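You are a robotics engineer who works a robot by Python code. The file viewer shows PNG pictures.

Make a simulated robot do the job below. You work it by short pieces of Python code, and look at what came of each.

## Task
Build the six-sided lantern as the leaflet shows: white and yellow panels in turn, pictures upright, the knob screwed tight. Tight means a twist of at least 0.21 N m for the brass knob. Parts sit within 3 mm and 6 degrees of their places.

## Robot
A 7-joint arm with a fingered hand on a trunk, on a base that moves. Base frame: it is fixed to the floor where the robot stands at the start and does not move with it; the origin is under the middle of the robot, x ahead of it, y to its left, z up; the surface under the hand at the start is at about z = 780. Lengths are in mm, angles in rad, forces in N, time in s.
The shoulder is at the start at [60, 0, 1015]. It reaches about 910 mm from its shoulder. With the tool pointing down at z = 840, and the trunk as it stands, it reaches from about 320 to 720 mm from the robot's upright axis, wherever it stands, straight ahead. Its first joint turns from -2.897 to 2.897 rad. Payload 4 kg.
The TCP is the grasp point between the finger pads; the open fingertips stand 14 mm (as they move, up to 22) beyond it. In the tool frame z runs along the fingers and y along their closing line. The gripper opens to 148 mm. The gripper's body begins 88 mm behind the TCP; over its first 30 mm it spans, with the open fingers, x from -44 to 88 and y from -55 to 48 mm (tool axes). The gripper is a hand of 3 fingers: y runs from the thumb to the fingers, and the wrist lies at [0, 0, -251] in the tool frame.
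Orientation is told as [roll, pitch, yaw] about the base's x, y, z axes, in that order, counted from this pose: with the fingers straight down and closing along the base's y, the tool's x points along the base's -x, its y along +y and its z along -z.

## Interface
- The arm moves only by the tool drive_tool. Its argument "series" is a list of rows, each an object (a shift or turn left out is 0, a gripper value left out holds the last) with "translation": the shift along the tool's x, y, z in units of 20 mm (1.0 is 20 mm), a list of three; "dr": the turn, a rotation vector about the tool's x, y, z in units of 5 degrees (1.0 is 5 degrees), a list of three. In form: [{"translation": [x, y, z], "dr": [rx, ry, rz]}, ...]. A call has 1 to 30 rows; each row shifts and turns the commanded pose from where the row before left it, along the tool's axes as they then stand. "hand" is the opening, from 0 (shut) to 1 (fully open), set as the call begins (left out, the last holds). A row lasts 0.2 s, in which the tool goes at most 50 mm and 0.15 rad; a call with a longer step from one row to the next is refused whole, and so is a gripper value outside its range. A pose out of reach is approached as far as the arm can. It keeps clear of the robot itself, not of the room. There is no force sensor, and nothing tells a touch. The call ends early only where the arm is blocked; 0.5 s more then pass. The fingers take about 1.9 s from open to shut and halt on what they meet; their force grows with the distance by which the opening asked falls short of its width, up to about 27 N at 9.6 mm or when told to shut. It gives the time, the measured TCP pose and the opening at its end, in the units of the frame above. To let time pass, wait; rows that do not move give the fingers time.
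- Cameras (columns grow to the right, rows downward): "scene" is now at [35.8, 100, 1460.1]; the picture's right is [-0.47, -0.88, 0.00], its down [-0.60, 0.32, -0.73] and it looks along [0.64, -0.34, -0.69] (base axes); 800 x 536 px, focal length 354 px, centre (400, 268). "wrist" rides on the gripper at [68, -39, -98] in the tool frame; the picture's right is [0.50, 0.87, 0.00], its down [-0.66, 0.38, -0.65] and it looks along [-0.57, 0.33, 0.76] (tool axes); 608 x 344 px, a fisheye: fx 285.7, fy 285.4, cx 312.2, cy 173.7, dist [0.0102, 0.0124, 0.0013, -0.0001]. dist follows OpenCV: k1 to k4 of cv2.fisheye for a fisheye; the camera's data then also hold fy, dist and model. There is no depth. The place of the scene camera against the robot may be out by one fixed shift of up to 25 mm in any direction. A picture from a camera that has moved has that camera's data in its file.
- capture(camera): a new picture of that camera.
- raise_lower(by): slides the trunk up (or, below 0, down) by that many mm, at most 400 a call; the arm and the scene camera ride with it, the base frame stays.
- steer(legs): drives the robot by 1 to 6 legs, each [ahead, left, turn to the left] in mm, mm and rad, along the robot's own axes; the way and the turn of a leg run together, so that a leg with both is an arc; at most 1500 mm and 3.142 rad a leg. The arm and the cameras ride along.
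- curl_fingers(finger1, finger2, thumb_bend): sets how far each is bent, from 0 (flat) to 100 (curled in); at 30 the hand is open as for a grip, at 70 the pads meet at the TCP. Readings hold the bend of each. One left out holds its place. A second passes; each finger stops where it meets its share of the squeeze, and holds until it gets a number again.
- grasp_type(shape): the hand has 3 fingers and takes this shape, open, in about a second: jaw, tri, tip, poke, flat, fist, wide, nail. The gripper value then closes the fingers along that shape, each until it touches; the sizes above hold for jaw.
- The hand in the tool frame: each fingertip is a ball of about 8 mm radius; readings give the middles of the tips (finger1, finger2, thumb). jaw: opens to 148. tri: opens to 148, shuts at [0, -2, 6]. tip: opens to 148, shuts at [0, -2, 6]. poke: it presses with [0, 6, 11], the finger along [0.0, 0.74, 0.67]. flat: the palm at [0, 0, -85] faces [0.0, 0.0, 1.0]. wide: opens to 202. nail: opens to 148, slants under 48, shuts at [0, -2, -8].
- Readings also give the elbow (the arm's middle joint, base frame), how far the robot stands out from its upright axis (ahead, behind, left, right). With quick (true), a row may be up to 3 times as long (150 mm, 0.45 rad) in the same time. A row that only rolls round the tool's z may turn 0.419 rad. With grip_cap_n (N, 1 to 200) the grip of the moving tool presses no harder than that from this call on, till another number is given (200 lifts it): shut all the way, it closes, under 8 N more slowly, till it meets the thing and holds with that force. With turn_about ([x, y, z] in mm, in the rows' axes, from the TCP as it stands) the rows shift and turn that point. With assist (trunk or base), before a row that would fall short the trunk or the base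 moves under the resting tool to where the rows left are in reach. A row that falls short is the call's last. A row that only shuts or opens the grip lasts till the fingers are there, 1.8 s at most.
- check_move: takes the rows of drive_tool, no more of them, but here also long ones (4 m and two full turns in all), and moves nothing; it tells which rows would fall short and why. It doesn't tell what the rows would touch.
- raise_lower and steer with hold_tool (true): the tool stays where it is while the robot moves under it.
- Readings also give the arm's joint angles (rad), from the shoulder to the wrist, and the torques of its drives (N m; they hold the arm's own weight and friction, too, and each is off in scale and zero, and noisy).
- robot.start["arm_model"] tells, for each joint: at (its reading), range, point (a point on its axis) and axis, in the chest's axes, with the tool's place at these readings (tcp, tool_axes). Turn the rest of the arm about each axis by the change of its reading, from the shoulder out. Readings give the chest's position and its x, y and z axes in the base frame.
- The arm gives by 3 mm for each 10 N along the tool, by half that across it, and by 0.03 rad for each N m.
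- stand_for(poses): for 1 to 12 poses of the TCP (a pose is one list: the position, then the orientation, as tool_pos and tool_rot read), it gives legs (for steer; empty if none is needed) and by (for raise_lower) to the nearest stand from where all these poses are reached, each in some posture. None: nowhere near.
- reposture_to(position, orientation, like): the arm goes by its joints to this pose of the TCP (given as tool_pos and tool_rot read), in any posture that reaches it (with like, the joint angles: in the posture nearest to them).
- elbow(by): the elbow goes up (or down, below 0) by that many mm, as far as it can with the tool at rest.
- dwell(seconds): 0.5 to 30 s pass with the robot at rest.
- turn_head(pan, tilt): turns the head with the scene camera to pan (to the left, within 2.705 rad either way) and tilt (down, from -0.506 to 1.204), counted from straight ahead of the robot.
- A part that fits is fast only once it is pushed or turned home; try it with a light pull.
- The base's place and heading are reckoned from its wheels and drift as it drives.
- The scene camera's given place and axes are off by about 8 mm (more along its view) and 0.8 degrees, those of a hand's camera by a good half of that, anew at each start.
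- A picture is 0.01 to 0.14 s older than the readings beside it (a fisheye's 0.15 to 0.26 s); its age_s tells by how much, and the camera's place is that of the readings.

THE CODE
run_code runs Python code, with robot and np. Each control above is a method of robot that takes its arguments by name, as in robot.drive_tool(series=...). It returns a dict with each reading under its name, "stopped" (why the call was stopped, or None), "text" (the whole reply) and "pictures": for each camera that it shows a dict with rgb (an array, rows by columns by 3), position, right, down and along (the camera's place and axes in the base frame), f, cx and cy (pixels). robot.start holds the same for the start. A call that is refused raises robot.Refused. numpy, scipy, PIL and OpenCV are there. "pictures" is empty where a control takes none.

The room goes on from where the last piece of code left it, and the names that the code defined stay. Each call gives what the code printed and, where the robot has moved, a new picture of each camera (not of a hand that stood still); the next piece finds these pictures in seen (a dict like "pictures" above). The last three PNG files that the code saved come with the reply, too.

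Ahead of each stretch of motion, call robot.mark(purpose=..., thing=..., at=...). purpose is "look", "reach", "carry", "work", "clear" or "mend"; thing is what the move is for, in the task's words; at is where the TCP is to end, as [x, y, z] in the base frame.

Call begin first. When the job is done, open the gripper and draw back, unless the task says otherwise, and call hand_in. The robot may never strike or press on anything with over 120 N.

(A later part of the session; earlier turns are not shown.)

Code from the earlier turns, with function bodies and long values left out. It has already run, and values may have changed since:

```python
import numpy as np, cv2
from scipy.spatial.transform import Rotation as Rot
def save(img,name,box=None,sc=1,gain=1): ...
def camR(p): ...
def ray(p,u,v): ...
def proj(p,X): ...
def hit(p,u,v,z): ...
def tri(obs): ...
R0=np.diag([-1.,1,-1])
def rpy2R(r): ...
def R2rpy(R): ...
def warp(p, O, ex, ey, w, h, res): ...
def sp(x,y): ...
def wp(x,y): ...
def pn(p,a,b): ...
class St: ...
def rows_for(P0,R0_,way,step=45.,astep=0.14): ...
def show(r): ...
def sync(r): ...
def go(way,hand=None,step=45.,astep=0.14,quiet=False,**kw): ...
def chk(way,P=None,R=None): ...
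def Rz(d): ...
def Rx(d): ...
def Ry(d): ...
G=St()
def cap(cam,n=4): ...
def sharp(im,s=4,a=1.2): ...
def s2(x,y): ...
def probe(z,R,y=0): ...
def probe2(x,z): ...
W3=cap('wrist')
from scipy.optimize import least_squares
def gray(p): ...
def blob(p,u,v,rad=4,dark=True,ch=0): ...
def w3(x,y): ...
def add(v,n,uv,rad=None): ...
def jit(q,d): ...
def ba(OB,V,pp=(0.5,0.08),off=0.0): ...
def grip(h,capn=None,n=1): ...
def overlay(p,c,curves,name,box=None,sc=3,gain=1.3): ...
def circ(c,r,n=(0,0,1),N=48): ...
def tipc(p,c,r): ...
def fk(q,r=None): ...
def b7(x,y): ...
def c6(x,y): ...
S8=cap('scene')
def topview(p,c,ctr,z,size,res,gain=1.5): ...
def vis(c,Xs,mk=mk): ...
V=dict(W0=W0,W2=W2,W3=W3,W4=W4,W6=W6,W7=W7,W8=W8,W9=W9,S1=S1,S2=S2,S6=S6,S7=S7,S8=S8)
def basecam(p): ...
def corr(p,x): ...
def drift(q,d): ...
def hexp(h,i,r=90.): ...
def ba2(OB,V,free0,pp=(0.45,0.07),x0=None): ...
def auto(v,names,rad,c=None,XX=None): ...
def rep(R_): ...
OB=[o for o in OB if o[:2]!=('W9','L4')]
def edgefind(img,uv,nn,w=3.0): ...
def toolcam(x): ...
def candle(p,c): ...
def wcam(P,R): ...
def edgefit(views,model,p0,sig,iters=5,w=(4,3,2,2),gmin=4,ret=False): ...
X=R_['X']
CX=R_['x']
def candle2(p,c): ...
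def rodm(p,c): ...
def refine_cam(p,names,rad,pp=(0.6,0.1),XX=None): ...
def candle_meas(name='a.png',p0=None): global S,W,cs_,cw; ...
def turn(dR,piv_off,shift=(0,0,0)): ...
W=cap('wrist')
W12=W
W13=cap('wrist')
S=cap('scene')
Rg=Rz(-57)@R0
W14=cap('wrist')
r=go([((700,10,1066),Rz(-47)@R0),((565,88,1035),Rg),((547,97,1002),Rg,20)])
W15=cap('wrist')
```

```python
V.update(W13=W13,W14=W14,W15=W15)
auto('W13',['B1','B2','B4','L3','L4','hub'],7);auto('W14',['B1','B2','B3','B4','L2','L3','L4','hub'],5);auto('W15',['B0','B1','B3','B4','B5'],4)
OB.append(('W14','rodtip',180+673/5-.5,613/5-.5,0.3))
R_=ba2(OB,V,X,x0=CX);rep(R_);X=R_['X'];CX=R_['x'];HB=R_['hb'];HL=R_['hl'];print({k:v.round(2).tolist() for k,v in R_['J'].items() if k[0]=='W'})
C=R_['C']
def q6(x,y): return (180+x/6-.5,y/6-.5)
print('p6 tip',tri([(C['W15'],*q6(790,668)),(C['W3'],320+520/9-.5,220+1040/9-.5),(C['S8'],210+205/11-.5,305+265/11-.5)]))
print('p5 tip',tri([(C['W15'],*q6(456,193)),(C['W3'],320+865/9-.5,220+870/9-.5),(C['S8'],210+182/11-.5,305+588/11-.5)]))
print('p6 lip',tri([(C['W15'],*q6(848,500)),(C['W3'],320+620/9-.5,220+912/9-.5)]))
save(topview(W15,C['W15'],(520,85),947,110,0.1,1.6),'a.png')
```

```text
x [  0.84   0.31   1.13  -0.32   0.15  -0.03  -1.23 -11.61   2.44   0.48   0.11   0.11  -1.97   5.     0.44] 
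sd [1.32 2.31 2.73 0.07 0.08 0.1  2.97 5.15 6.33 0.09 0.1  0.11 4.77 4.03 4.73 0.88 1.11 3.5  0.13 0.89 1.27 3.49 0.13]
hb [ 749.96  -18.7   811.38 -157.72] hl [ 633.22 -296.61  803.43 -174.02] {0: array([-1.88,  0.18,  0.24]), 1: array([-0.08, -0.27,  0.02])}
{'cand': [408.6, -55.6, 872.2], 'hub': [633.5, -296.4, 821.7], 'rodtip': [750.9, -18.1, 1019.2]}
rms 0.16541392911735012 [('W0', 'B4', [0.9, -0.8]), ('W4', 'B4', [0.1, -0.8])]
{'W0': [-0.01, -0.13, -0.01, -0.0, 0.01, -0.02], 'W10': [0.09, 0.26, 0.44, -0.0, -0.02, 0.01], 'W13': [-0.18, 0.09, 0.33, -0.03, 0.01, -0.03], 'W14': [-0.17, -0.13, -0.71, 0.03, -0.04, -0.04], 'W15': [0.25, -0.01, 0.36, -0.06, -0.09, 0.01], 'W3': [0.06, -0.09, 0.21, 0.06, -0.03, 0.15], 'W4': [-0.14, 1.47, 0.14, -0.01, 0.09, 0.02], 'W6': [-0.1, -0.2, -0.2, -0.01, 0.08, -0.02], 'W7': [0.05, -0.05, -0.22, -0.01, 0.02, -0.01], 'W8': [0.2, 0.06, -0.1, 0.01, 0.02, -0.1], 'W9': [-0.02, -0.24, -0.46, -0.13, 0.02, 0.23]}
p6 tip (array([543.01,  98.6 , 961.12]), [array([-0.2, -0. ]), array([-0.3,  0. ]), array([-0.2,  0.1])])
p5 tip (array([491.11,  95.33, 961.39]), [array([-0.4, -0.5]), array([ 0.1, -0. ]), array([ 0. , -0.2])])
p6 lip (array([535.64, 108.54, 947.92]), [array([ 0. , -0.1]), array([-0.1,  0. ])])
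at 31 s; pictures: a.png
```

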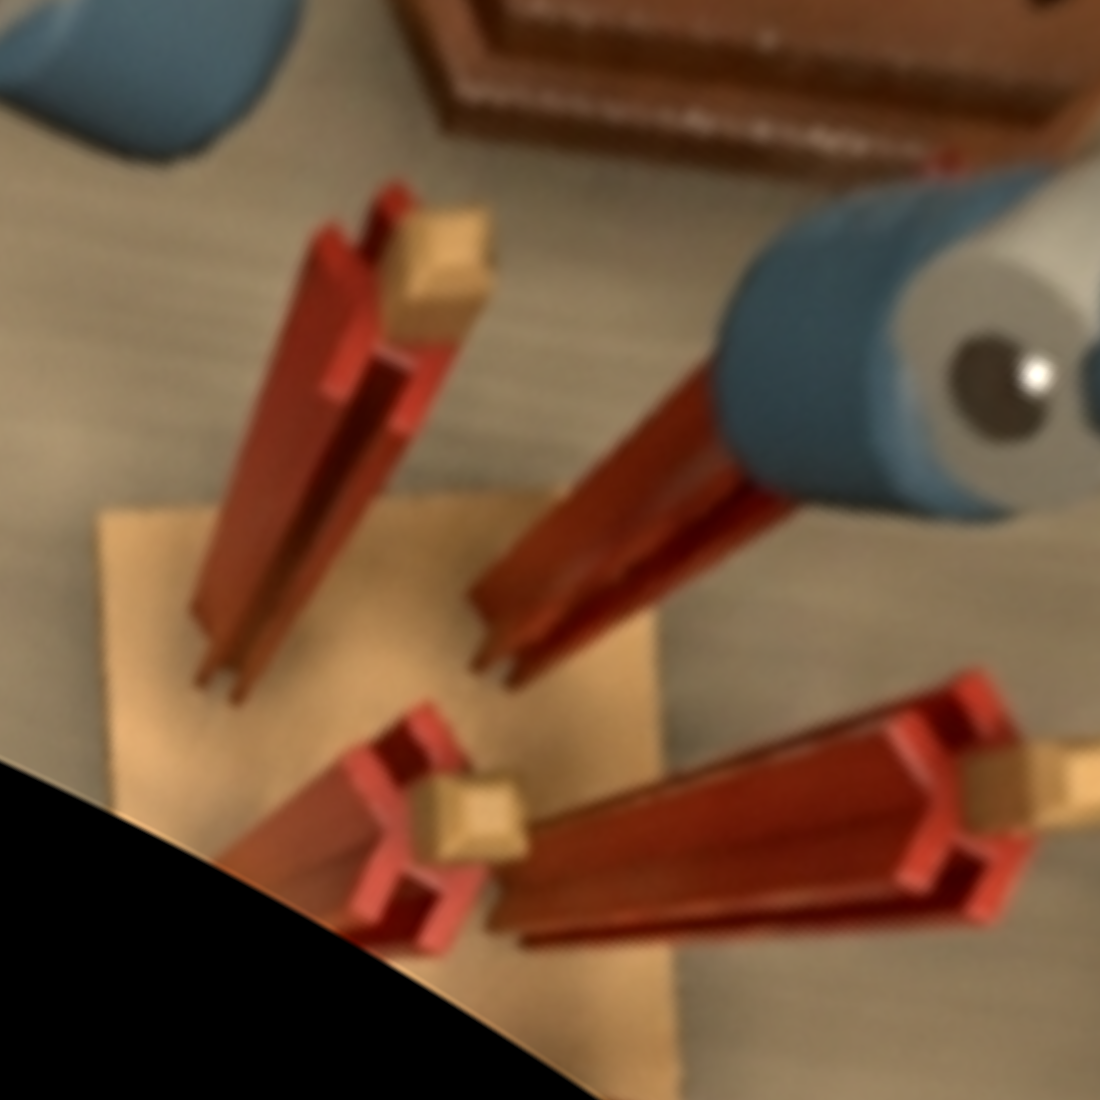

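```python
def postpoly(L,h,g,d):
    a=np.array([np.cos(np.radians(120)),np.sin(np.radians(120))]);n=np.array([np.cos(np.radians(30)),np.sin(np.radians(30))]);k=h/np.cos(np.radians(30))
    up=[L*a+h*n,L*a+g*n,d*a+g*n,d*a-g*n,L*a-g*n,L*a-h*n]
    return np.array([[k,0]]+up+[[-k,0]]+[u*[1,-1] for u in up[::-1]])
def postframe(p):
    # p: x,y,z of top-face centre, dx,dy of the lower end over 150, heading of the ridge (deg)
    up=-np.array([p[3],p[4],-150.]);up/=np.linalg.norm(up);o=np.array([np.cos(np.radians(p[5])),np.sin(np.radians(p[5])),0]);o-=up*(o@up);o/=np.linalg.norm(o)
    return np.array(p[:3]),np.stack([o,np.cross(up,o),up],1)
def prism_hit(A,Cm,poly,z0,z1):
    # does the segment from points A (N,3) to the camera Cm pass through the prism (local frame)?
    ts=np.r_[0.25,0.5,np.arange(1,30,0.7),np.arange(30,170,2.)];D=Cm-A;D/=np.linalg.norm(D,axis=1)[:,None]
    Q=A[:,None,:]+ts[None,:,None]*D[:,None,:]
    from matplotlib.path import Path
    near=(Q[...,2]>z0+.02)&(Q[...,2]<z1-.02)&(np.abs(Q[...,0])<16)&(np.abs(Q[...,1])<16);ins=np.zeros(near.shape,bool)
    if near.any(): ins[near]=inpoly(Q[near][:,:2],poly)
    return ins.any(1)
def inpoly(Pq,poly):
    x,y=Pq[:,0][:,None],Pq[:,1][:,None];a=poly[None];b=np.roll(poly,-1,0)[None]
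    c=((a[...,1]>y)!=(b[...,1]>y))&(x<(b[...,0]-a[...,0])*(y-a[...,1])/(b[...,1]-a[...,1]+1e-12)+a[...,0])
    return c.sum(1)%2==1
def prism_hit(A,Cm,poly,z0,z1):
    ts=np.r_[0.4,np.arange(1,30,0.7),np.arange(30,170,2.)];D=Cm-A;D/=np.linalg.norm(D,axis=1)[:,None]
    Q=A[:,None,:]+ts[None,:,None]*D[:,None,:]
    near=(Q[...,2]>z0+.02)&(Q[...,2]<z1-.02)&(np.abs(Q[...,0])<16)&(np.abs(Q[...,1])<16);ins=np.zeros(near.shape,bool)
    if near.any(): ins[near]=inpoly(Q[near][:,:2],poly)
    return ins.any(1)
SQ=np.array([[1,1],[-1,1],[-1,-1],[1,-1.]])
def post_samples(sh):
    L,h,g,d,H,tw,th=sh[:7];pl=postpoly(L,h,g,d);n=len(pl);Xs=[];Ts=[];kind=[]
    cnt=[6,1,2,1,2,1,3,3,1,2,1,2,1,6]
    for i in range(n):
        a,b=pl[i],pl[(i+1)%n]
        for t in (np.arange(cnt[i])+1)/(cnt[i]+1):
            for z,kk in((0,0),(-H,1)): Xs.append([*(a+t*(b-a)),z]);Ts.append([*((b-a)/np.linalg.norm(b-a)),0]);kind.append(kk)
    for i in (0,1,6,8,13):
        for z in np.linspace(-5,-H+6,18): Xs.append([*pl[i],z]);Ts.append([0,0,1]);kind.append(2)
    for i in range(4):
        a,b=SQ[i]*tw,SQ[(i+1)%4]*tw
        for z in (2.5,5,7.5): Xs.append([*a,z]);Ts.append([0,0,1]);kind.append(3)
        for t in (.3,.7): Xs.append([*(a+t*(b-a)),0]);Ts.append([*((b-a)/np.linalg.norm(b-a)),0]);kind.append(4)
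    return np.array(Xs),np.array(Ts,float),np.array(kind)
def post_vis(p,sh,c,others=(),mask=None):
    O,F=postframe(p);Xl,Tl,kind=post_samples(sh);Cm=F.T@(c['position']-O);pl=postpoly(*sh[:4])
    def blocked(A,Cm): return prism_hit(A,Cm,pl,-sh[4],0)|prism_hit(A,Cm,SQ*sh[5],0,sh[6]-1)
    v=~blocked(Xl,Cm)
    D=Cm-Xl;D/=np.linalg.norm(D,axis=1)[:,None];N=np.cross(Tl,D);N/=np.linalg.norm(N,axis=1)[:,None]
    # vertical edges count only where they are an outline against the background
    sil=np.zeros(len(Xl),bool)
    for sg in (1,-1):
        A=Xl+sg*N*0.5-D*30;A2=Xl+sg*N*2.2-D*30
        body=prism_hit(A,Cm,pl,-sh[4],0)|prism_hit(A2,Cm,pl,-sh[4],0);ten=prism_hit(A,Cm,SQ*sh[5],0,sh[6]-1)
        sil|=np.where(kind==3,~ten,~body&~ten)
    v&=sil|(kind==0)|(kind==4)|(kind==1)
    Xw=O+Xl@F.T
    for q in others:
        O2,F2=postframe(q)
        for sg in (1,-1): v&=~blocked((Xw+sg*1.5*N@F.T-O2)@F2,F2.T@(c['position']-O2))
    uv=proj(c,Xw);Hh,Ww=(344,608) if 'dist' in c else (536,800)
    v&=(uv[:,0]>4)&(uv[:,0]<Ww-5)&(uv[:,1]>4)&(uv[:,1]<Hh-5)
    if mask is not None: v&=~mask[np.clip(uv[:,1].round().astype(int),0,Hh-1),np.clip(uv[:,0].round().astype(int),0,Ww-1)]
    return v
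def fingermask(p,dil=7):
    im=cv2.GaussianBlur(np.asarray(p['rgb'],np.float32),(0,0),1);m=((im[...,2]>im[...,0]*0.92)).astype(np.uint8)
    m=cv2.morphologyEx(m,cv2.MORPH_OPEN,np.ones((3,3),np.uint8))
    if p.get('model')=='fisheye': m[110:,95:235]=1;m[100:,385:510]=1
    return cv2.dilate(m,np.ones((dil,dil),np.uint8))>0
def post_pts(p,sh,v):
    O,F=postframe(p);Xl,Tl,k=post_samples(sh);return O+Xl[v]@F.T,Tl[v]@F.T
SH=np.array([12,5,2.3,6,150,4,13.])
RK={6:[543,98.6,948,0,0,-86.5],5:[491.1,95.3,948,0,0,-86.5],4:[439.2,92,948,0,0,-86.5],3:[546.4,43.5,948,0,0,-86.5],2:[494.5,40.2,948,0,0,-86.5],1:[442.6,37,948,0,0,-86.5]}
views=[(W15,C['W15']),(W3,C['W3']),(S8,C['S8'])]
ids=[6,5,2,3,1,4]
for rnd in range(2):
    for W_,c in views:
        m=fingermask(W_) if W_ is not W3 else cv2.dilate((W_['rgb'][...,2]>W_['rgb'][...,0]*0.92).astype(np.uint8),np.ones((7,7),np.uint8))>0
        c['vis']={i:post_vis(RK[i],SH,c,[RK[j] for j in RK if j!=i],m) for i in ids}
    def rackm(q,c):
        sh=np.r_[q[:6],13];o=[post_pts([q[8+2*k],q[9+2*k],q[6],0,0,q[7]],sh,c['vis'][i]) for k,i in enumerate(ids)]
        return np.vstack([a[0] for a in o]),np.vstack([a[1] for a in o])
    q0=np.r_[SH[:6],RK[6][2],RK[6][5],np.ravel([RK[i][:2] for i in ids])]
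    q,sd,e,n=edgefit([(W_['rgb'],c) for W_,c in views],rackm,q0,np.r_[[1,1,.5,1,3,.5],2,3,[2]*12],iters=3,w=(2,1.5,1.5),gmin=6)
    SH=np.r_[q[:6],13]
    for k,i in enumerate(ids): RK[i]=[q[8+2*k],q[9+2*k],q[6],0,0,q[7]]
    print(q,e,n)
overlay(W15,C['W15'],[[a] for a in rackm(q,C['W15'])[0]],'a.png',(110,0,360,130),6.5,1.5)
```

```text
[ 11.78   5.25   2.15   5.95 150.03   3.94 948.49 -86.9  543.55  98.54 491.98  95.66 495.08  41.35 547.    44.09 443.24  38.58 439.97  92.92] 0.26 984
[ 11.73   5.26   2.19   5.92 150.42   3.92 948.77 -86.89 543.49  98.58 491.99  95.73 495.18  41.44 546.99  44.12 443.36  38.71 440.04  93.04] 0.26 991
at 31 s; pictures: a.png
```

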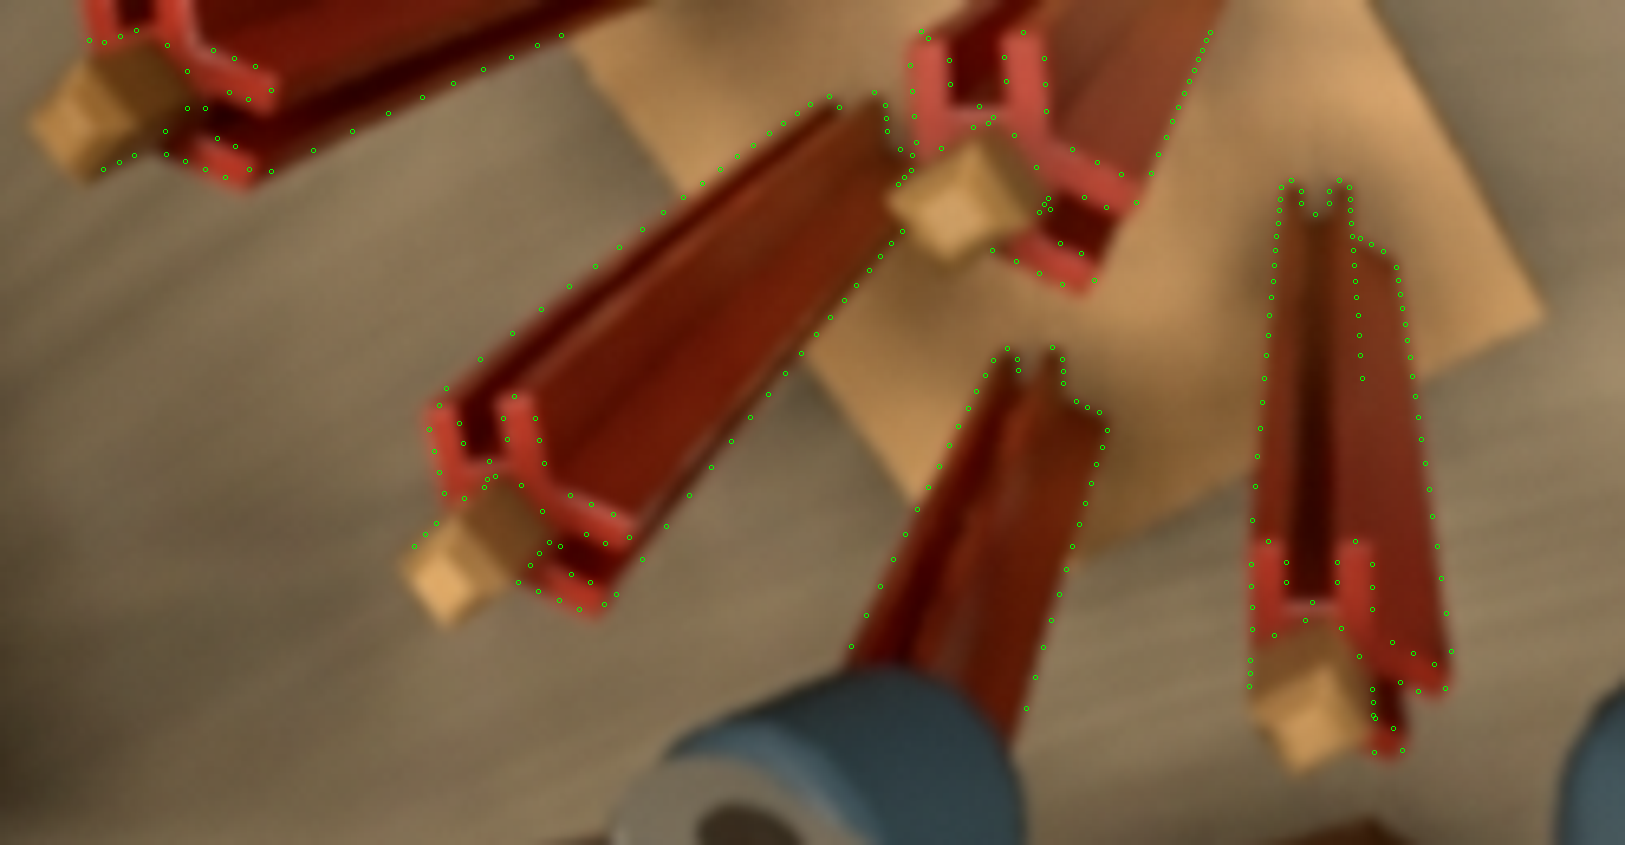

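```python
SH=np.array([11.8,5.2,2.2,5.95,150,3.95,13])
def toolpose(c):
    # tool pose from a (refined) wrist camera
    t=toolcam(CX);R=camR(c)@camR(t).T;return c['position']-R@t['position'],R
def fit_post(views,p0,sig=(2,2,2,2,2,3),others=(),w=(3,2,1.5),it=4):
    p=np.array(p0,float)
    for rnd in range(2):
        for W_,c in views: c['vis1']=post_vis(p,SH,c,others,fingermask(W_))
        pz=np.array(p0,float)
        mod=lambda q,c:post_pts(q,SH,c['vis1'])
        p,sd,e,n=edgefit2([(W_['rgb'],c) for W_,c in views],mod,p,pz,sig,iters=it,w=w if rnd==0 else (1.5,),gmin=6)
    return p,sd,e,n
def edgefit2(views,model,pinit,p0,sig,iters=5,w=(4,3,2,2),gmin=4):
    p=np.array(pinit,float);p0=np.array(p0,float);sig=np.array(sig,float)
    for it in range(iters):
        dat=[];wi=w[min(it,len(w)-1)]
        for img,c in views:
            Xs,Ts=model(p,c)
            if len(Xs)<2: continue
            uv=proj(c,Xs);t=proj(c,Xs+0.1*Ts)-uv;t/=np.linalg.norm(t,axis=1)[:,None];nn=np.stack([-t[:,1],t[:,0]],1)
            d,g=edgefind(img,uv,nn,wi);dat.append((c,uv+d[:,None]*nn,nn,(g>gmin)*1.0))
        def res(q): return np.concatenate([((proj(c,model(q,c)[0])-m)*nn).sum(1)*wt for c,m,nn,wt in dat])
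        for k in range(2):
            e=res(p);sc=wi/2.5 if k else wi/1.5
            ww=1/np.sqrt(1+(e/sc)**2)/0.4
            o=least_squares(lambda q:np.r_[res(q)*ww,(q-p0)/sig],p);p=o.x
    e=res(p)
    return p,np.sqrt(np.diag(np.linalg.pinv(o.jac.T@o.jac))),round(float(np.median(np.abs(e[e!=0]))),2),int((e!=0).sum())
print(toolpose(C['W15'])[0])
r=go([((544.3,99.1,975),Rg),((544.3,99.1,939),Rg,14)])
W16=cap('wrist');W16['stand']=2
c=corr(W16,CX);p,sd,e,n=fit_post([(W16,c)],RK[6],(2,2,0.7,.3,.3,1),[RK[5],RK[3],RK[2]]);print(p,sd,e,n)
P_,R_t=toolpose(c);print('in tool',R_t.T@(p[:3]-P_))
overlay(W16,c,[[a] for a in post_pts(p,SH,c['vis1'])[0]],'a.png',(200,20,420,240),6,1.6)
```

```text
[ 545.77   96.38 1002.59]
t 32.0 pos [543.9, 97.9, 937.2] rot [ -0.1  -0.2 -56.9] w 43.1 stop None
  q [-0.714, 0.67, 0.581, 1.855, -0.51, 0.771, 1.0] tau [-0.17, -14.16, 2.5, -4.28, 0.01, -0.1, 0.03] elbow [528.1, -150.4, 1402.8]
  tips [[25.1, 14.6, 5.9], [-24.9, 14.7, 5.6], [0.3, -29.2, 6.3]] bend [59.0, 59.0, 59.0] base [304.1, -318.6, 0.002] chest [305.1, -317.8, 1154.9]
  err [-0.4 -1.2 -1.8] [-0.21  0.    0.11]
[542.06  97.25 948.04   0.47  -0.1  -87.2 ] [0.25 0.12 0.31 0.18 0.12 0.28] 0.22 83
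in tool [  0.78  -0.9  -10.06]
at 32 s; pictures: scene, wrist, a.png
```

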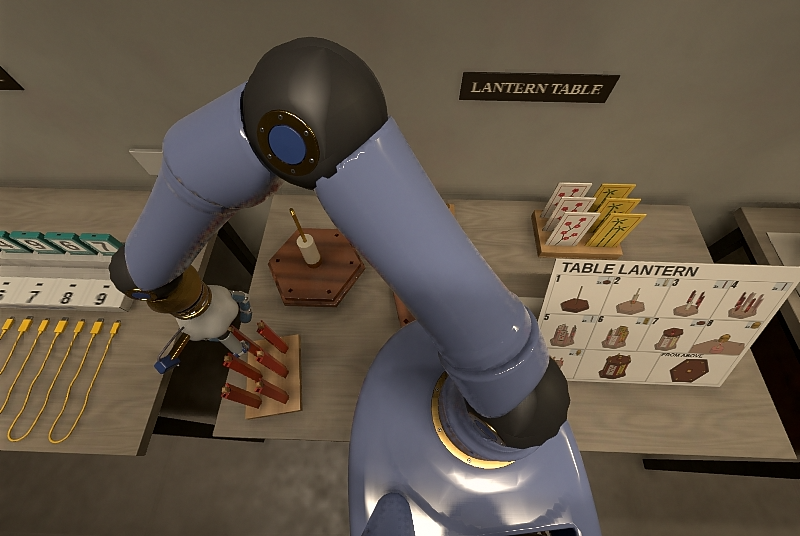

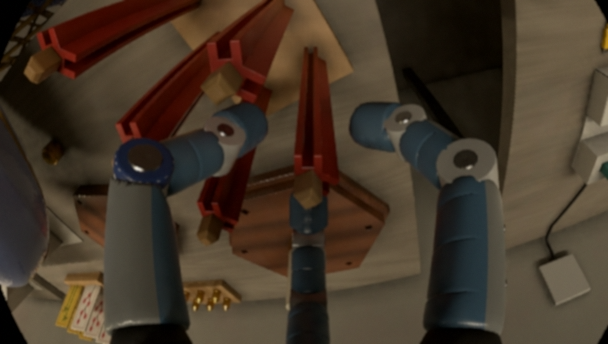

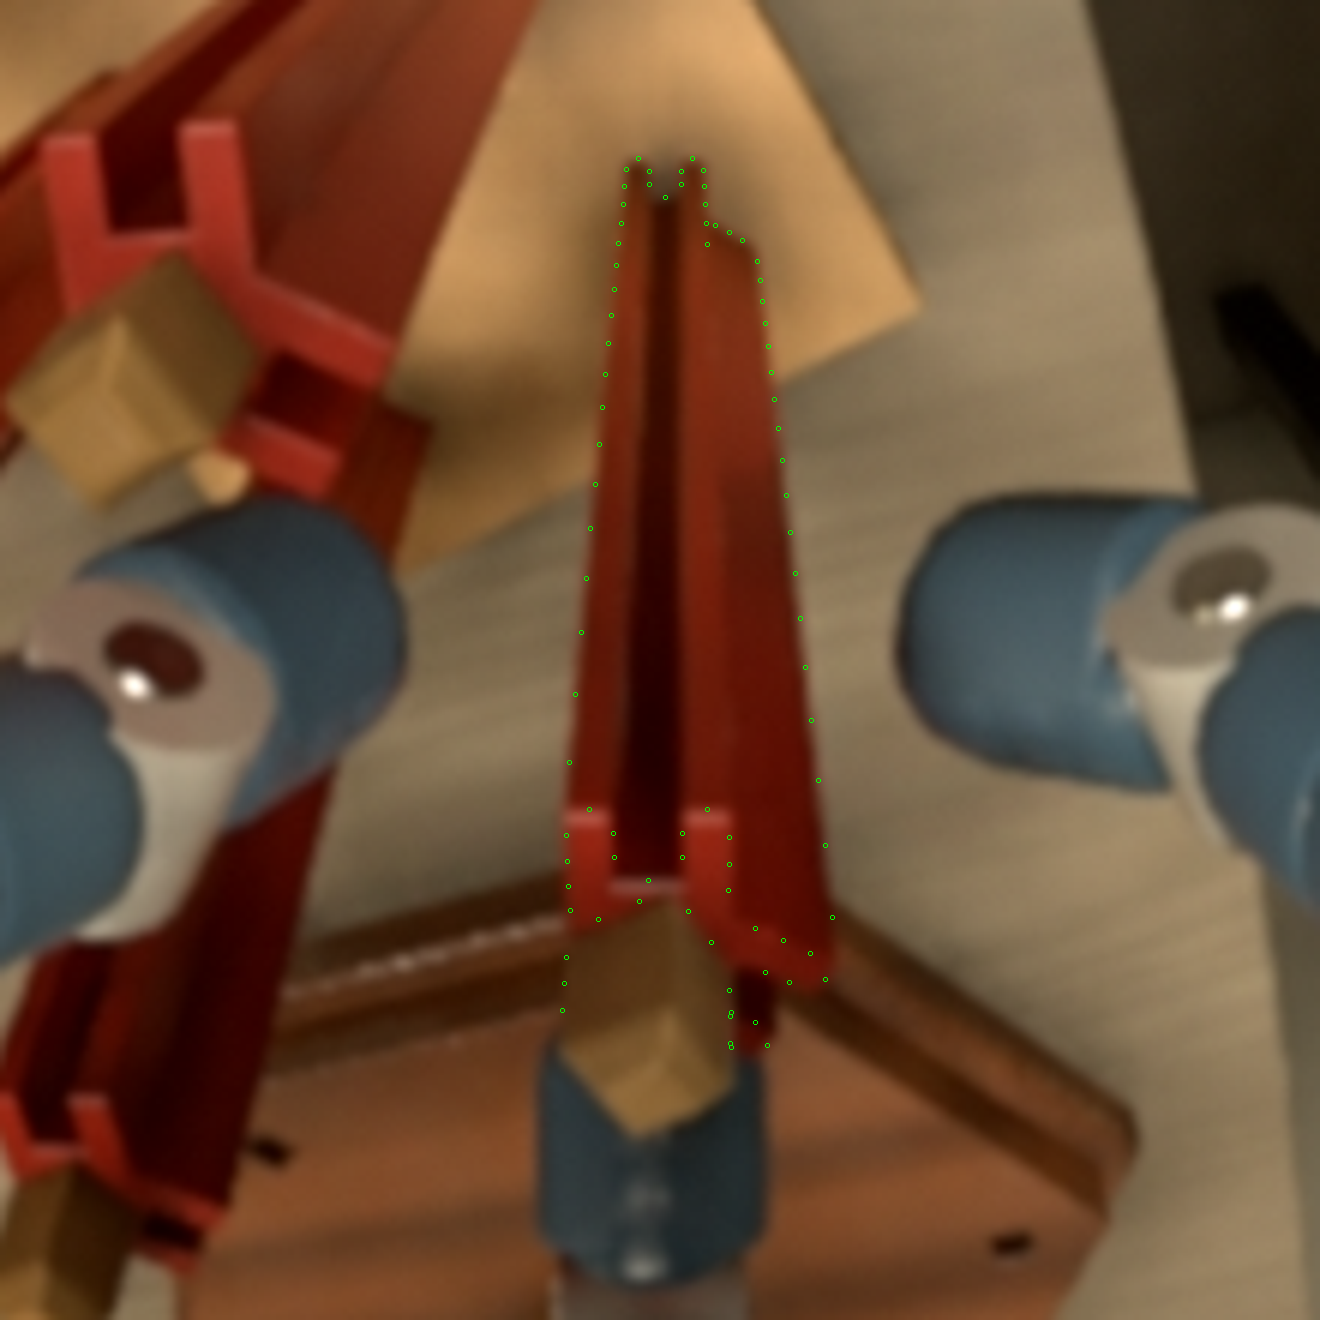

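```python
def inhand(W_,p0=None,name='a.png',sig=(2,2,1.5,3,3,4)):
    # post in a frame that is the hand pointing straight down at yaw 0, TCP at the origin
    c=corr(wcam(np.zeros(3),R0),CX)
    p,sd,e,n=fit_post([(W_,c)],p0,sig)
    if name: overlay(W_,c,[[a] for a in post_pts(p,SH,c['vis1'])[0]],name,(230,20,400,220),6,1.7)
    print('in hand',p,'sd',sd,e,n);return p
r=grip(0,20)
W17=cap('wrist');ph=inhand(W17,[-0.5,-0.5,10,0,0,-30],'b.png')
robot.mark(purpose='carry',thing='post 1',at=[821,-74,951])
r=go([(G.P+[0,0,24],None,8)])
W18=cap('wrist');ph=inhand(W18,ph)
```

```text
t 33.7 pos [543.8, 98.0, 937.4] rot [ -0.1  -0.1 -56.9] w 11.3 stop None
  q [-0.714, 0.668, 0.581, 1.857, -0.51, 0.771, 1.0] tau [-0.36, -13.16, 2.54, -4.34, 0.04, -0.05, 0.01] elbow [526.8, -150.0, 1399.8]
  tips [[15.1, 9.1, 5.9], [-10.8, 8.0, 5.4], [-0.3, -13.2, 6.4]] bend [65.0, 67.0, 68.0] base [304.1, -318.6, 0.002] chest [305.2, -317.6, 1154.9]
in hand [ -1.32   0.84  11.11  -0.28  -0.52 -32.17] sd [0.36 0.24 0.47 0.28 0.19 0.32] 0.19 68
t 34.7 pos [544.4, 98.1, 962.3] rot [ -0.1  -0.2 -56.9] w 11.2 stop None
  q [-0.695, 0.623, 0.611, 1.845, -0.473, 0.824, 0.97] tau [-0.37, -12.8, 2.7, -4.89, 0.14, 0.06, -0.04] elbow [520.6, -161.0, 1408.9]
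  tips [[12.2, 9.0, 4.3], [-8.0, 1.5, 3.6], [0.2, -8.8, 4.3]] bend [66.0, 71.0, 68.0] base [304.1, -318.6, 0.002] chest [305.2, -317.6, 1154.9]
  err [ 0.1 -1.  -0.7] [-0.18 -0.05  0.11]
in hand [ -2.1    0.82  12.26   0.38  -1.29 -25.94] sd [0.58 0.39 0.74 0.51 0.38 0.58] 0.41 26
at 35 s; pictures: scene, wrist, b.png, a.png
```

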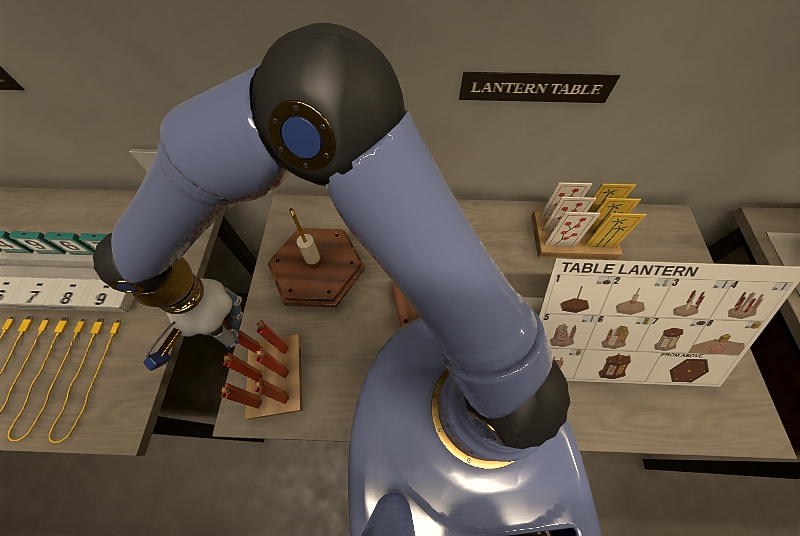

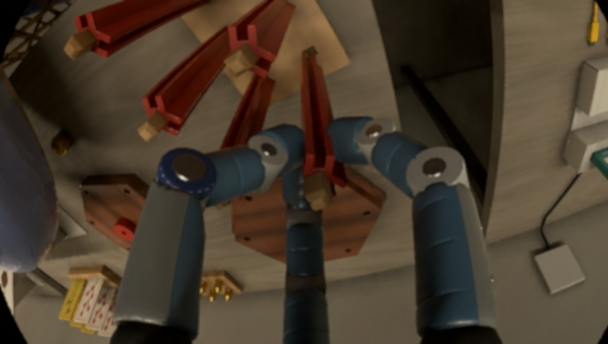

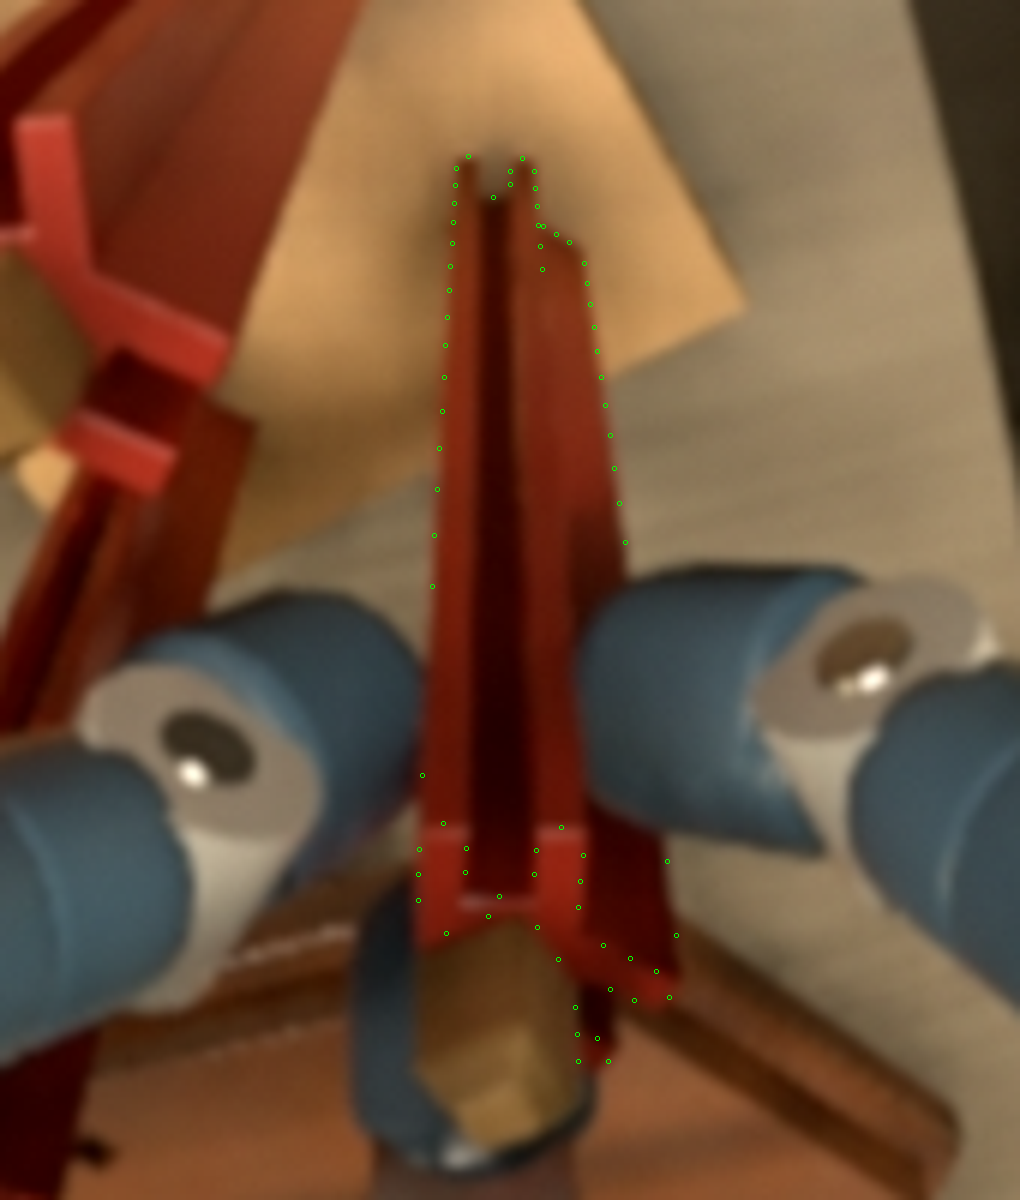

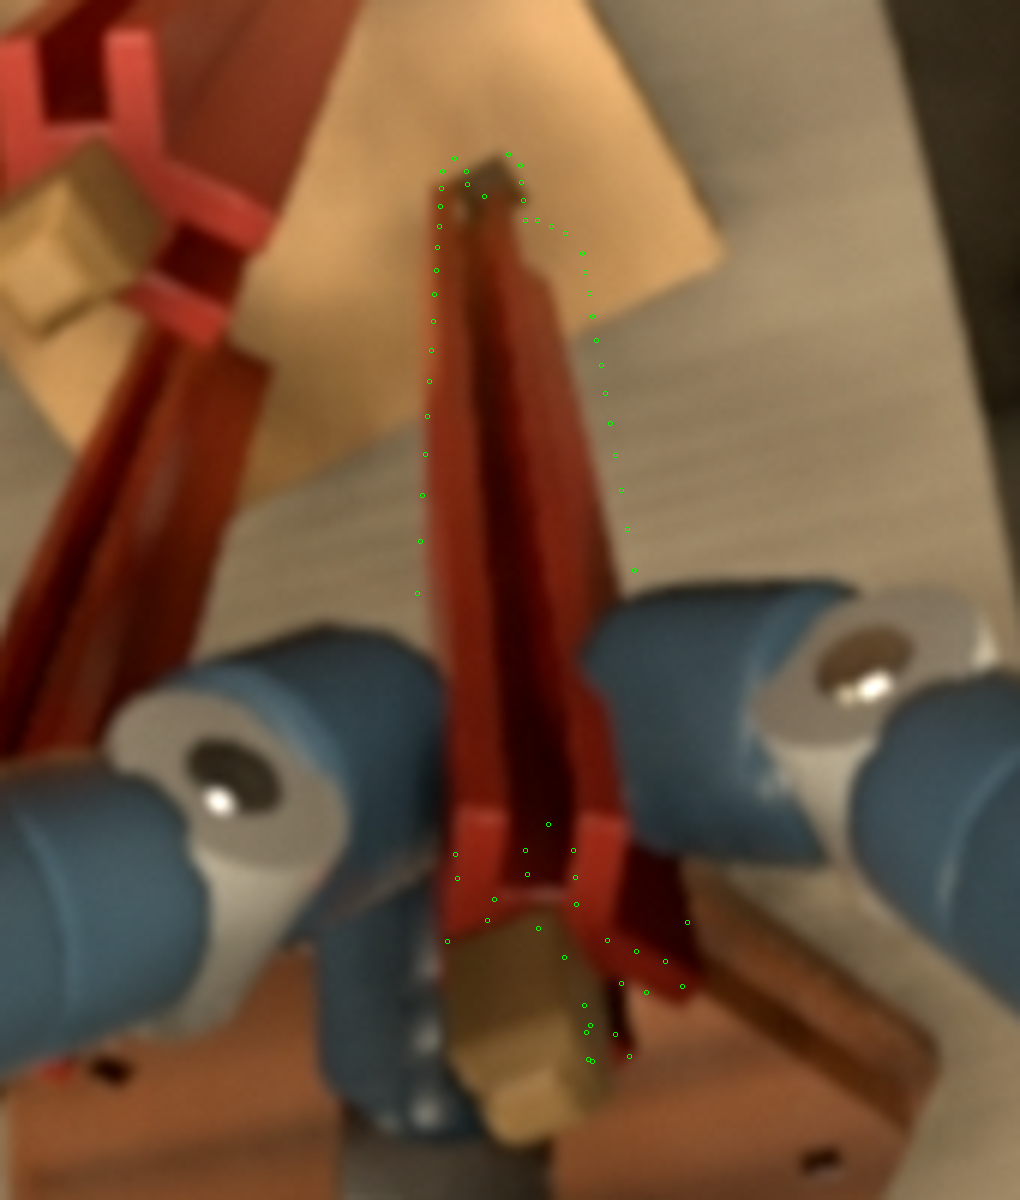

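```python
def redmap(W_):
    im=np.asarray(W_['rgb'],np.float32)+2
    return im
def sil_poly(p,c):
    O,F=postframe(p);pl=postpoly(*SH[:4]);n=len(pl)
    zs=np.linspace(0,-SH[4],4);return [proj(c,O+np.c_[pl,np.full(n,z)]@F.T) for z in zs],[proj(c,O+np.c_[SQ*w_,np.full(4,z)]@F.T) for w_,z in ((SH[5],0),(SH[5],9.5),(2,13))]
def render(p,c,box,ss=4):
    rings,ten=sil_poly(p,c);h,w_=(box[3]-box[1])*ss,(box[2]-box[0])*ss;im=np.zeros((h,w_),np.uint8)
    f=lambda a:np.round(((a+0.5-np.array(box[:2]))*ss-0.5)*16).astype(np.int32)
    n=len(rings[0])
    for a,b in zip(rings[:-1],rings[1:]):
        for i in range(n): cv2.fillConvexPoly(im,f(np.array([a[i],a[(i+1)%n],b[(i+1)%n],b[i]])),255,8,4)
    cv2.fillPoly(im,[f(rings[0])],255,8,4)
    cv2.fillConvexPoly(im,cv2.convexHull(f(np.vstack(ten))),0,8,4)
    return cv2.resize(im,(box[2]-box[0],box[3]-box[1]),interpolation=cv2.INTER_AREA).astype(np.float32)/255
def coarse(W_,c,p0,box=(270,25,365,215)):
    im=np.asarray(W_['rgb'],np.float32)[box[1]:box[3],box[0]:box[2]]+1
    red=np.clip((0.56-im[...,1]/im[...,0])/0.16,0,1);ok=~fingermask(W_,3)[box[1]:box[3],box[0]:box[2]]
    from scipy.optimize import minimize
    p=np.array(p0,float);sc=np.array([1,1,1,2,2,3.])
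    for sg in (3,1.2):
        a=cv2.GaussianBlur(red*ok,(0,0),sg)
        def f(d):
            q=p+d*sc;return np.r_[(cv2.GaussianBlur(render(q,c,box)*ok,(0,0),sg)-a).ravel(),(q-p0)/np.array([4,4,1.5,10,10,10])*0.5]
        def jac(d): return np.stack([(f(d+0.3*e)-f(d-0.3*e))/0.6 for e in np.eye(6)],1)
        o=least_squares(f,np.zeros(6),jac,loss='soft_l1',f_scale=0.3,max_nfev=15);p=p+o.x*sc
    return p
HC=corr(wcam(np.zeros(3),R0),CX)
p1=coarse(W18,HC,np.array([-2,2,11,0,0,-30.]));print(p1)
ph=inhand(W18,p1,sig=(2,2,1,3,3,4))
S18=cap('scene');save(S18['rgb'],'b.png',(190,290,310,400),9,gain=1.5)
```

```text
[  0.37   4.35   7.55   9.58  -1.72 -35.56]
in hand [ -2.95   1.93  11.29   7.07  -3.2  -36.01] sd [0.29 0.19 0.4  0.24 0.18 0.31] 0.22 70
at 35 s; pictures: a.png, b.png
```

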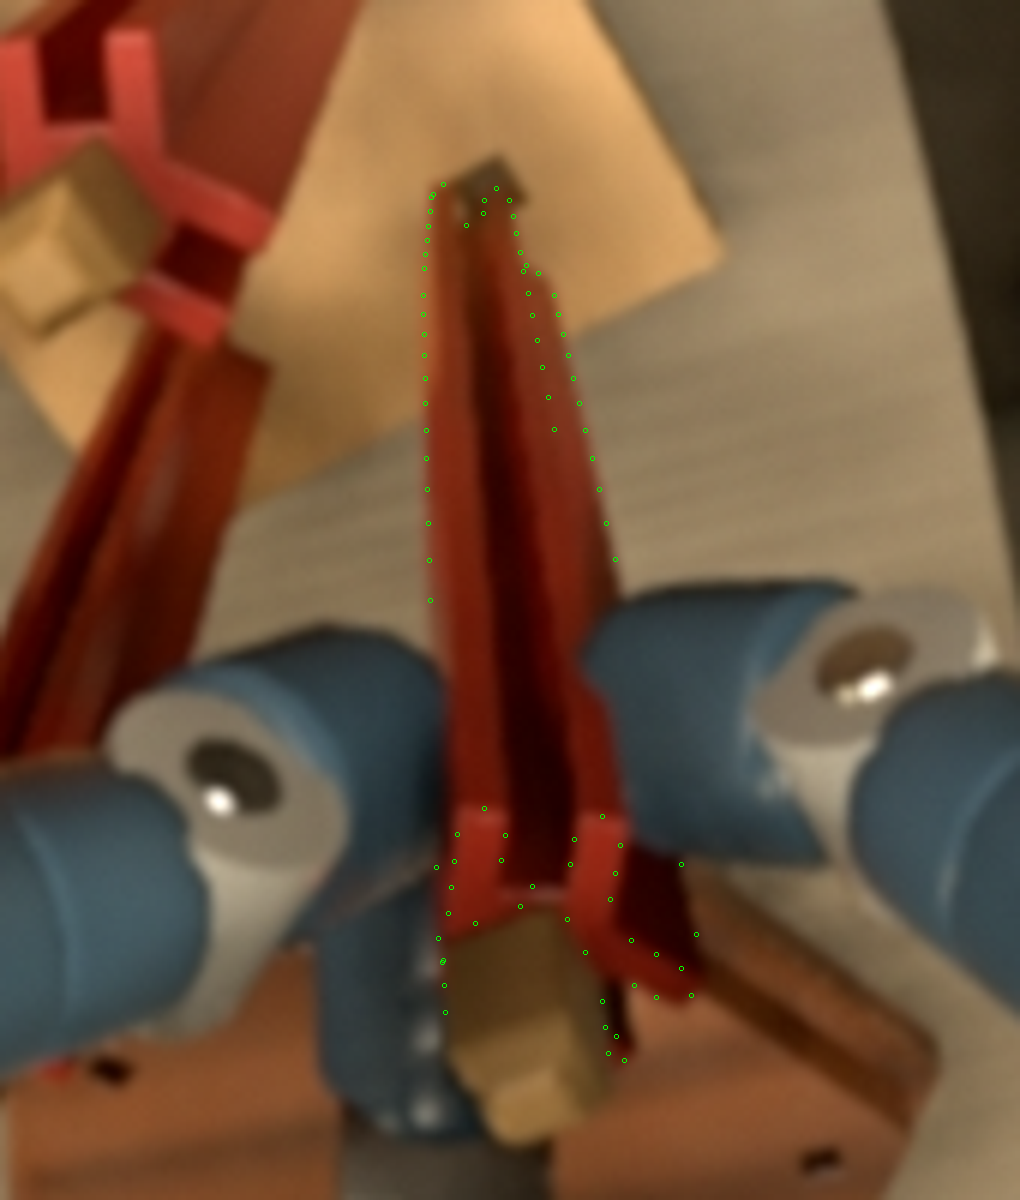

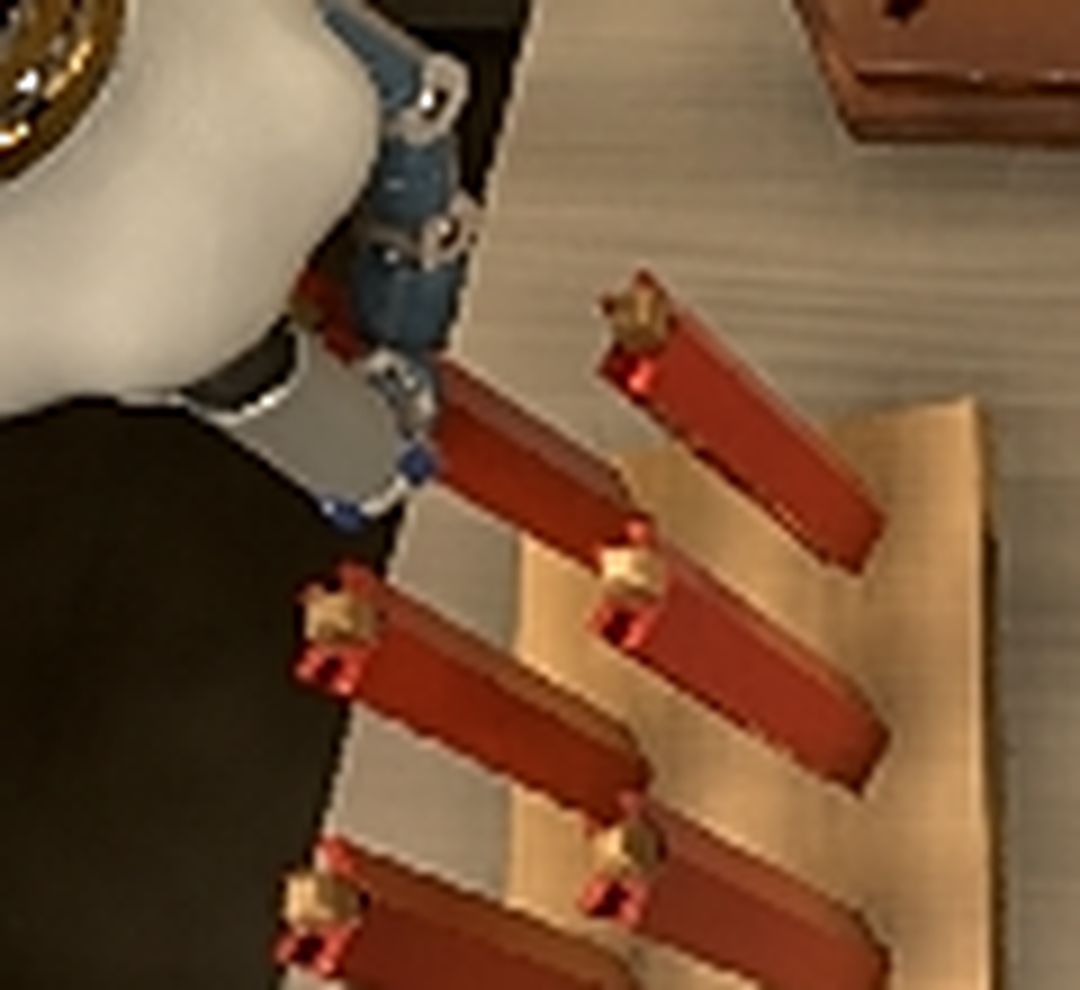

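```python
def hand_for(ph,bottom,heading):
    # hand pose that puts the post upright with the centre of its lower face at 'bottom'
    Oh,Fh=postframe(ph);Ow,Fw=postframe([bottom[0],bottom[1],bottom[2]+150,0,0,heading]);Q=Fw@Fh.T
    return Ow-Q@Oh,Q@R0
def post_world(ph,P,R):
    Oh,Fh=postframe(ph);Q=R@R0.T;O=P+Q@Oh;F=Q@Fh;d=-F[:,2]*150
    return np.array([*O,d[0],d[1],np.degrees(np.arctan2(F[1,0],F[0,0]))])
def spline_way(pts,R0_,R1,yaw=None,step=42.,astep=0.135,frac=(0.1,0.9)):
    # smooth path through pts (first = present); the turn is spread over the part 'frac' of it
    from scipy.interpolate import PchipInterpolator
    pts=np.array(pts,float);d=np.r_[0,np.cumsum(np.linalg.norm(np.diff(pts,axis=0),axis=1))];cs=PchipInterpolator(d,pts)
    t=np.linspace(0,d[-1],400);Q=cs(t);sL=np.r_[0,np.cumsum(np.linalg.norm(np.diff(Q,axis=0),axis=1))]
    y0=np.degrees(R2rpy(R0_)[2]);y1=np.degrees(R2rpy(R1)[2])
    dy=(y1-y0+180)%360-180 if yaw is None else yaw
    dy=dy+((y1-y0-dy+180)%360-180)
    T0=Rz(-y0)@R0_;T1=Rz(-y0-dy)@R1;rv=Rot.from_matrix(T1@T0.T).as_rotvec()
    u=np.clip((sL/sL[-1]-frac[0])/(frac[1]-frac[0]),0,1)
    ang=(abs(np.radians(dy))+np.linalg.norm(rv))*u
    cost=np.r_[0,np.cumsum(np.maximum(np.diff(sL)/step,np.diff(ang)/astep))];n=int(np.ceil(cost[-1]))
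    way=[]
    for cc in np.linspace(0,cost[-1],n+1)[1:]:
        tt=np.interp(cc,cost,t);uu=np.interp(cc,cost,u)
        way.append((cs(tt),Rz(y0+dy*uu)@Rot.from_rotvec(rv*uu).as_matrix()@T0,49.))
    return way
def fly(pts,R1,yaw=None,tail=(),frac=(0.1,0.9),check=True,**kw):
    way=spline_way([G.P]+list(pts),G.R,R1,yaw,frac=frac)+list(tail)
    if check:
        rows,_,_=rows_for(G.P,G.R,way,45.,0.149)
        if len(rows)<=30: t=robot.check_move(series=rows)['text']
        else:
            k=int(np.ceil(len(way)/28));t=chk(way[k-1::k]+[way[-1]])
        if not t.startswith('every'): print('CHECK',t);return None
    return go(way,astep=0.149,**kw)
hi=2;hd=HB[3]+60*hi;H_=X['B%d'%hi]
P1,R1=hand_for(ph,H_+[0,0,70],hd);print(P1,np.degrees(R2rpy(R1)))
r=fly([(590,92,1005),(660,10,1045),(745,-95,1052),P1+[0,0,25]],R1,tail=[(P1,R1,13)])
W19=cap('wrist');S19=cap('scene');W19['stand']=2
p1=coarse(W19,HC,ph);ph=inhand(W19,ph,'b.png',sig=(2,2,1,3,3,4));print(p1)
overlay(W19,corr(W19,CX),[[X['B%d'%i]] for i in range(6)],'a.png',None,2.6)
```

```text
[ 823.51  -75.53 1019.92] [ 1.22  2.7  -1.67]
t 37.6 pos [821.4, -74.0, 1019.3] rot [ 1.   3.  -1.7] w 10.4 stop None
  q [0.049, 0.789, 0.82, 1.468, -0.545, 1.168, -0.689] tau [0.03, -15.39, 4.09, -4.8, 0.07, -0.05, 0.03] elbow [623.6, -303.0, 1376.5]
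  tips [[14.3, 6.8, 6.2], [-6.2, 3.9, 3.9], [-0.3, -8.0, 4.8]] bend [65.0, 71.0, 68.0] base [304.1, -318.6, 0.002] chest [305.1, -317.7, 1154.8]
  err [-2.11  1.53 -0.62] [-0.24  0.35  0.02]
in hand [ -3.31   1.26  10.61   9.42  -2.76 -40.15] sd [0.44 0.3  0.62 0.36 0.29 0.46] 0.56 42
[ -2.33   4.54   8.11  11.56  -9.02 -23.74]
at 38 s; pictures: scene, wrist, b.png, a.png
```

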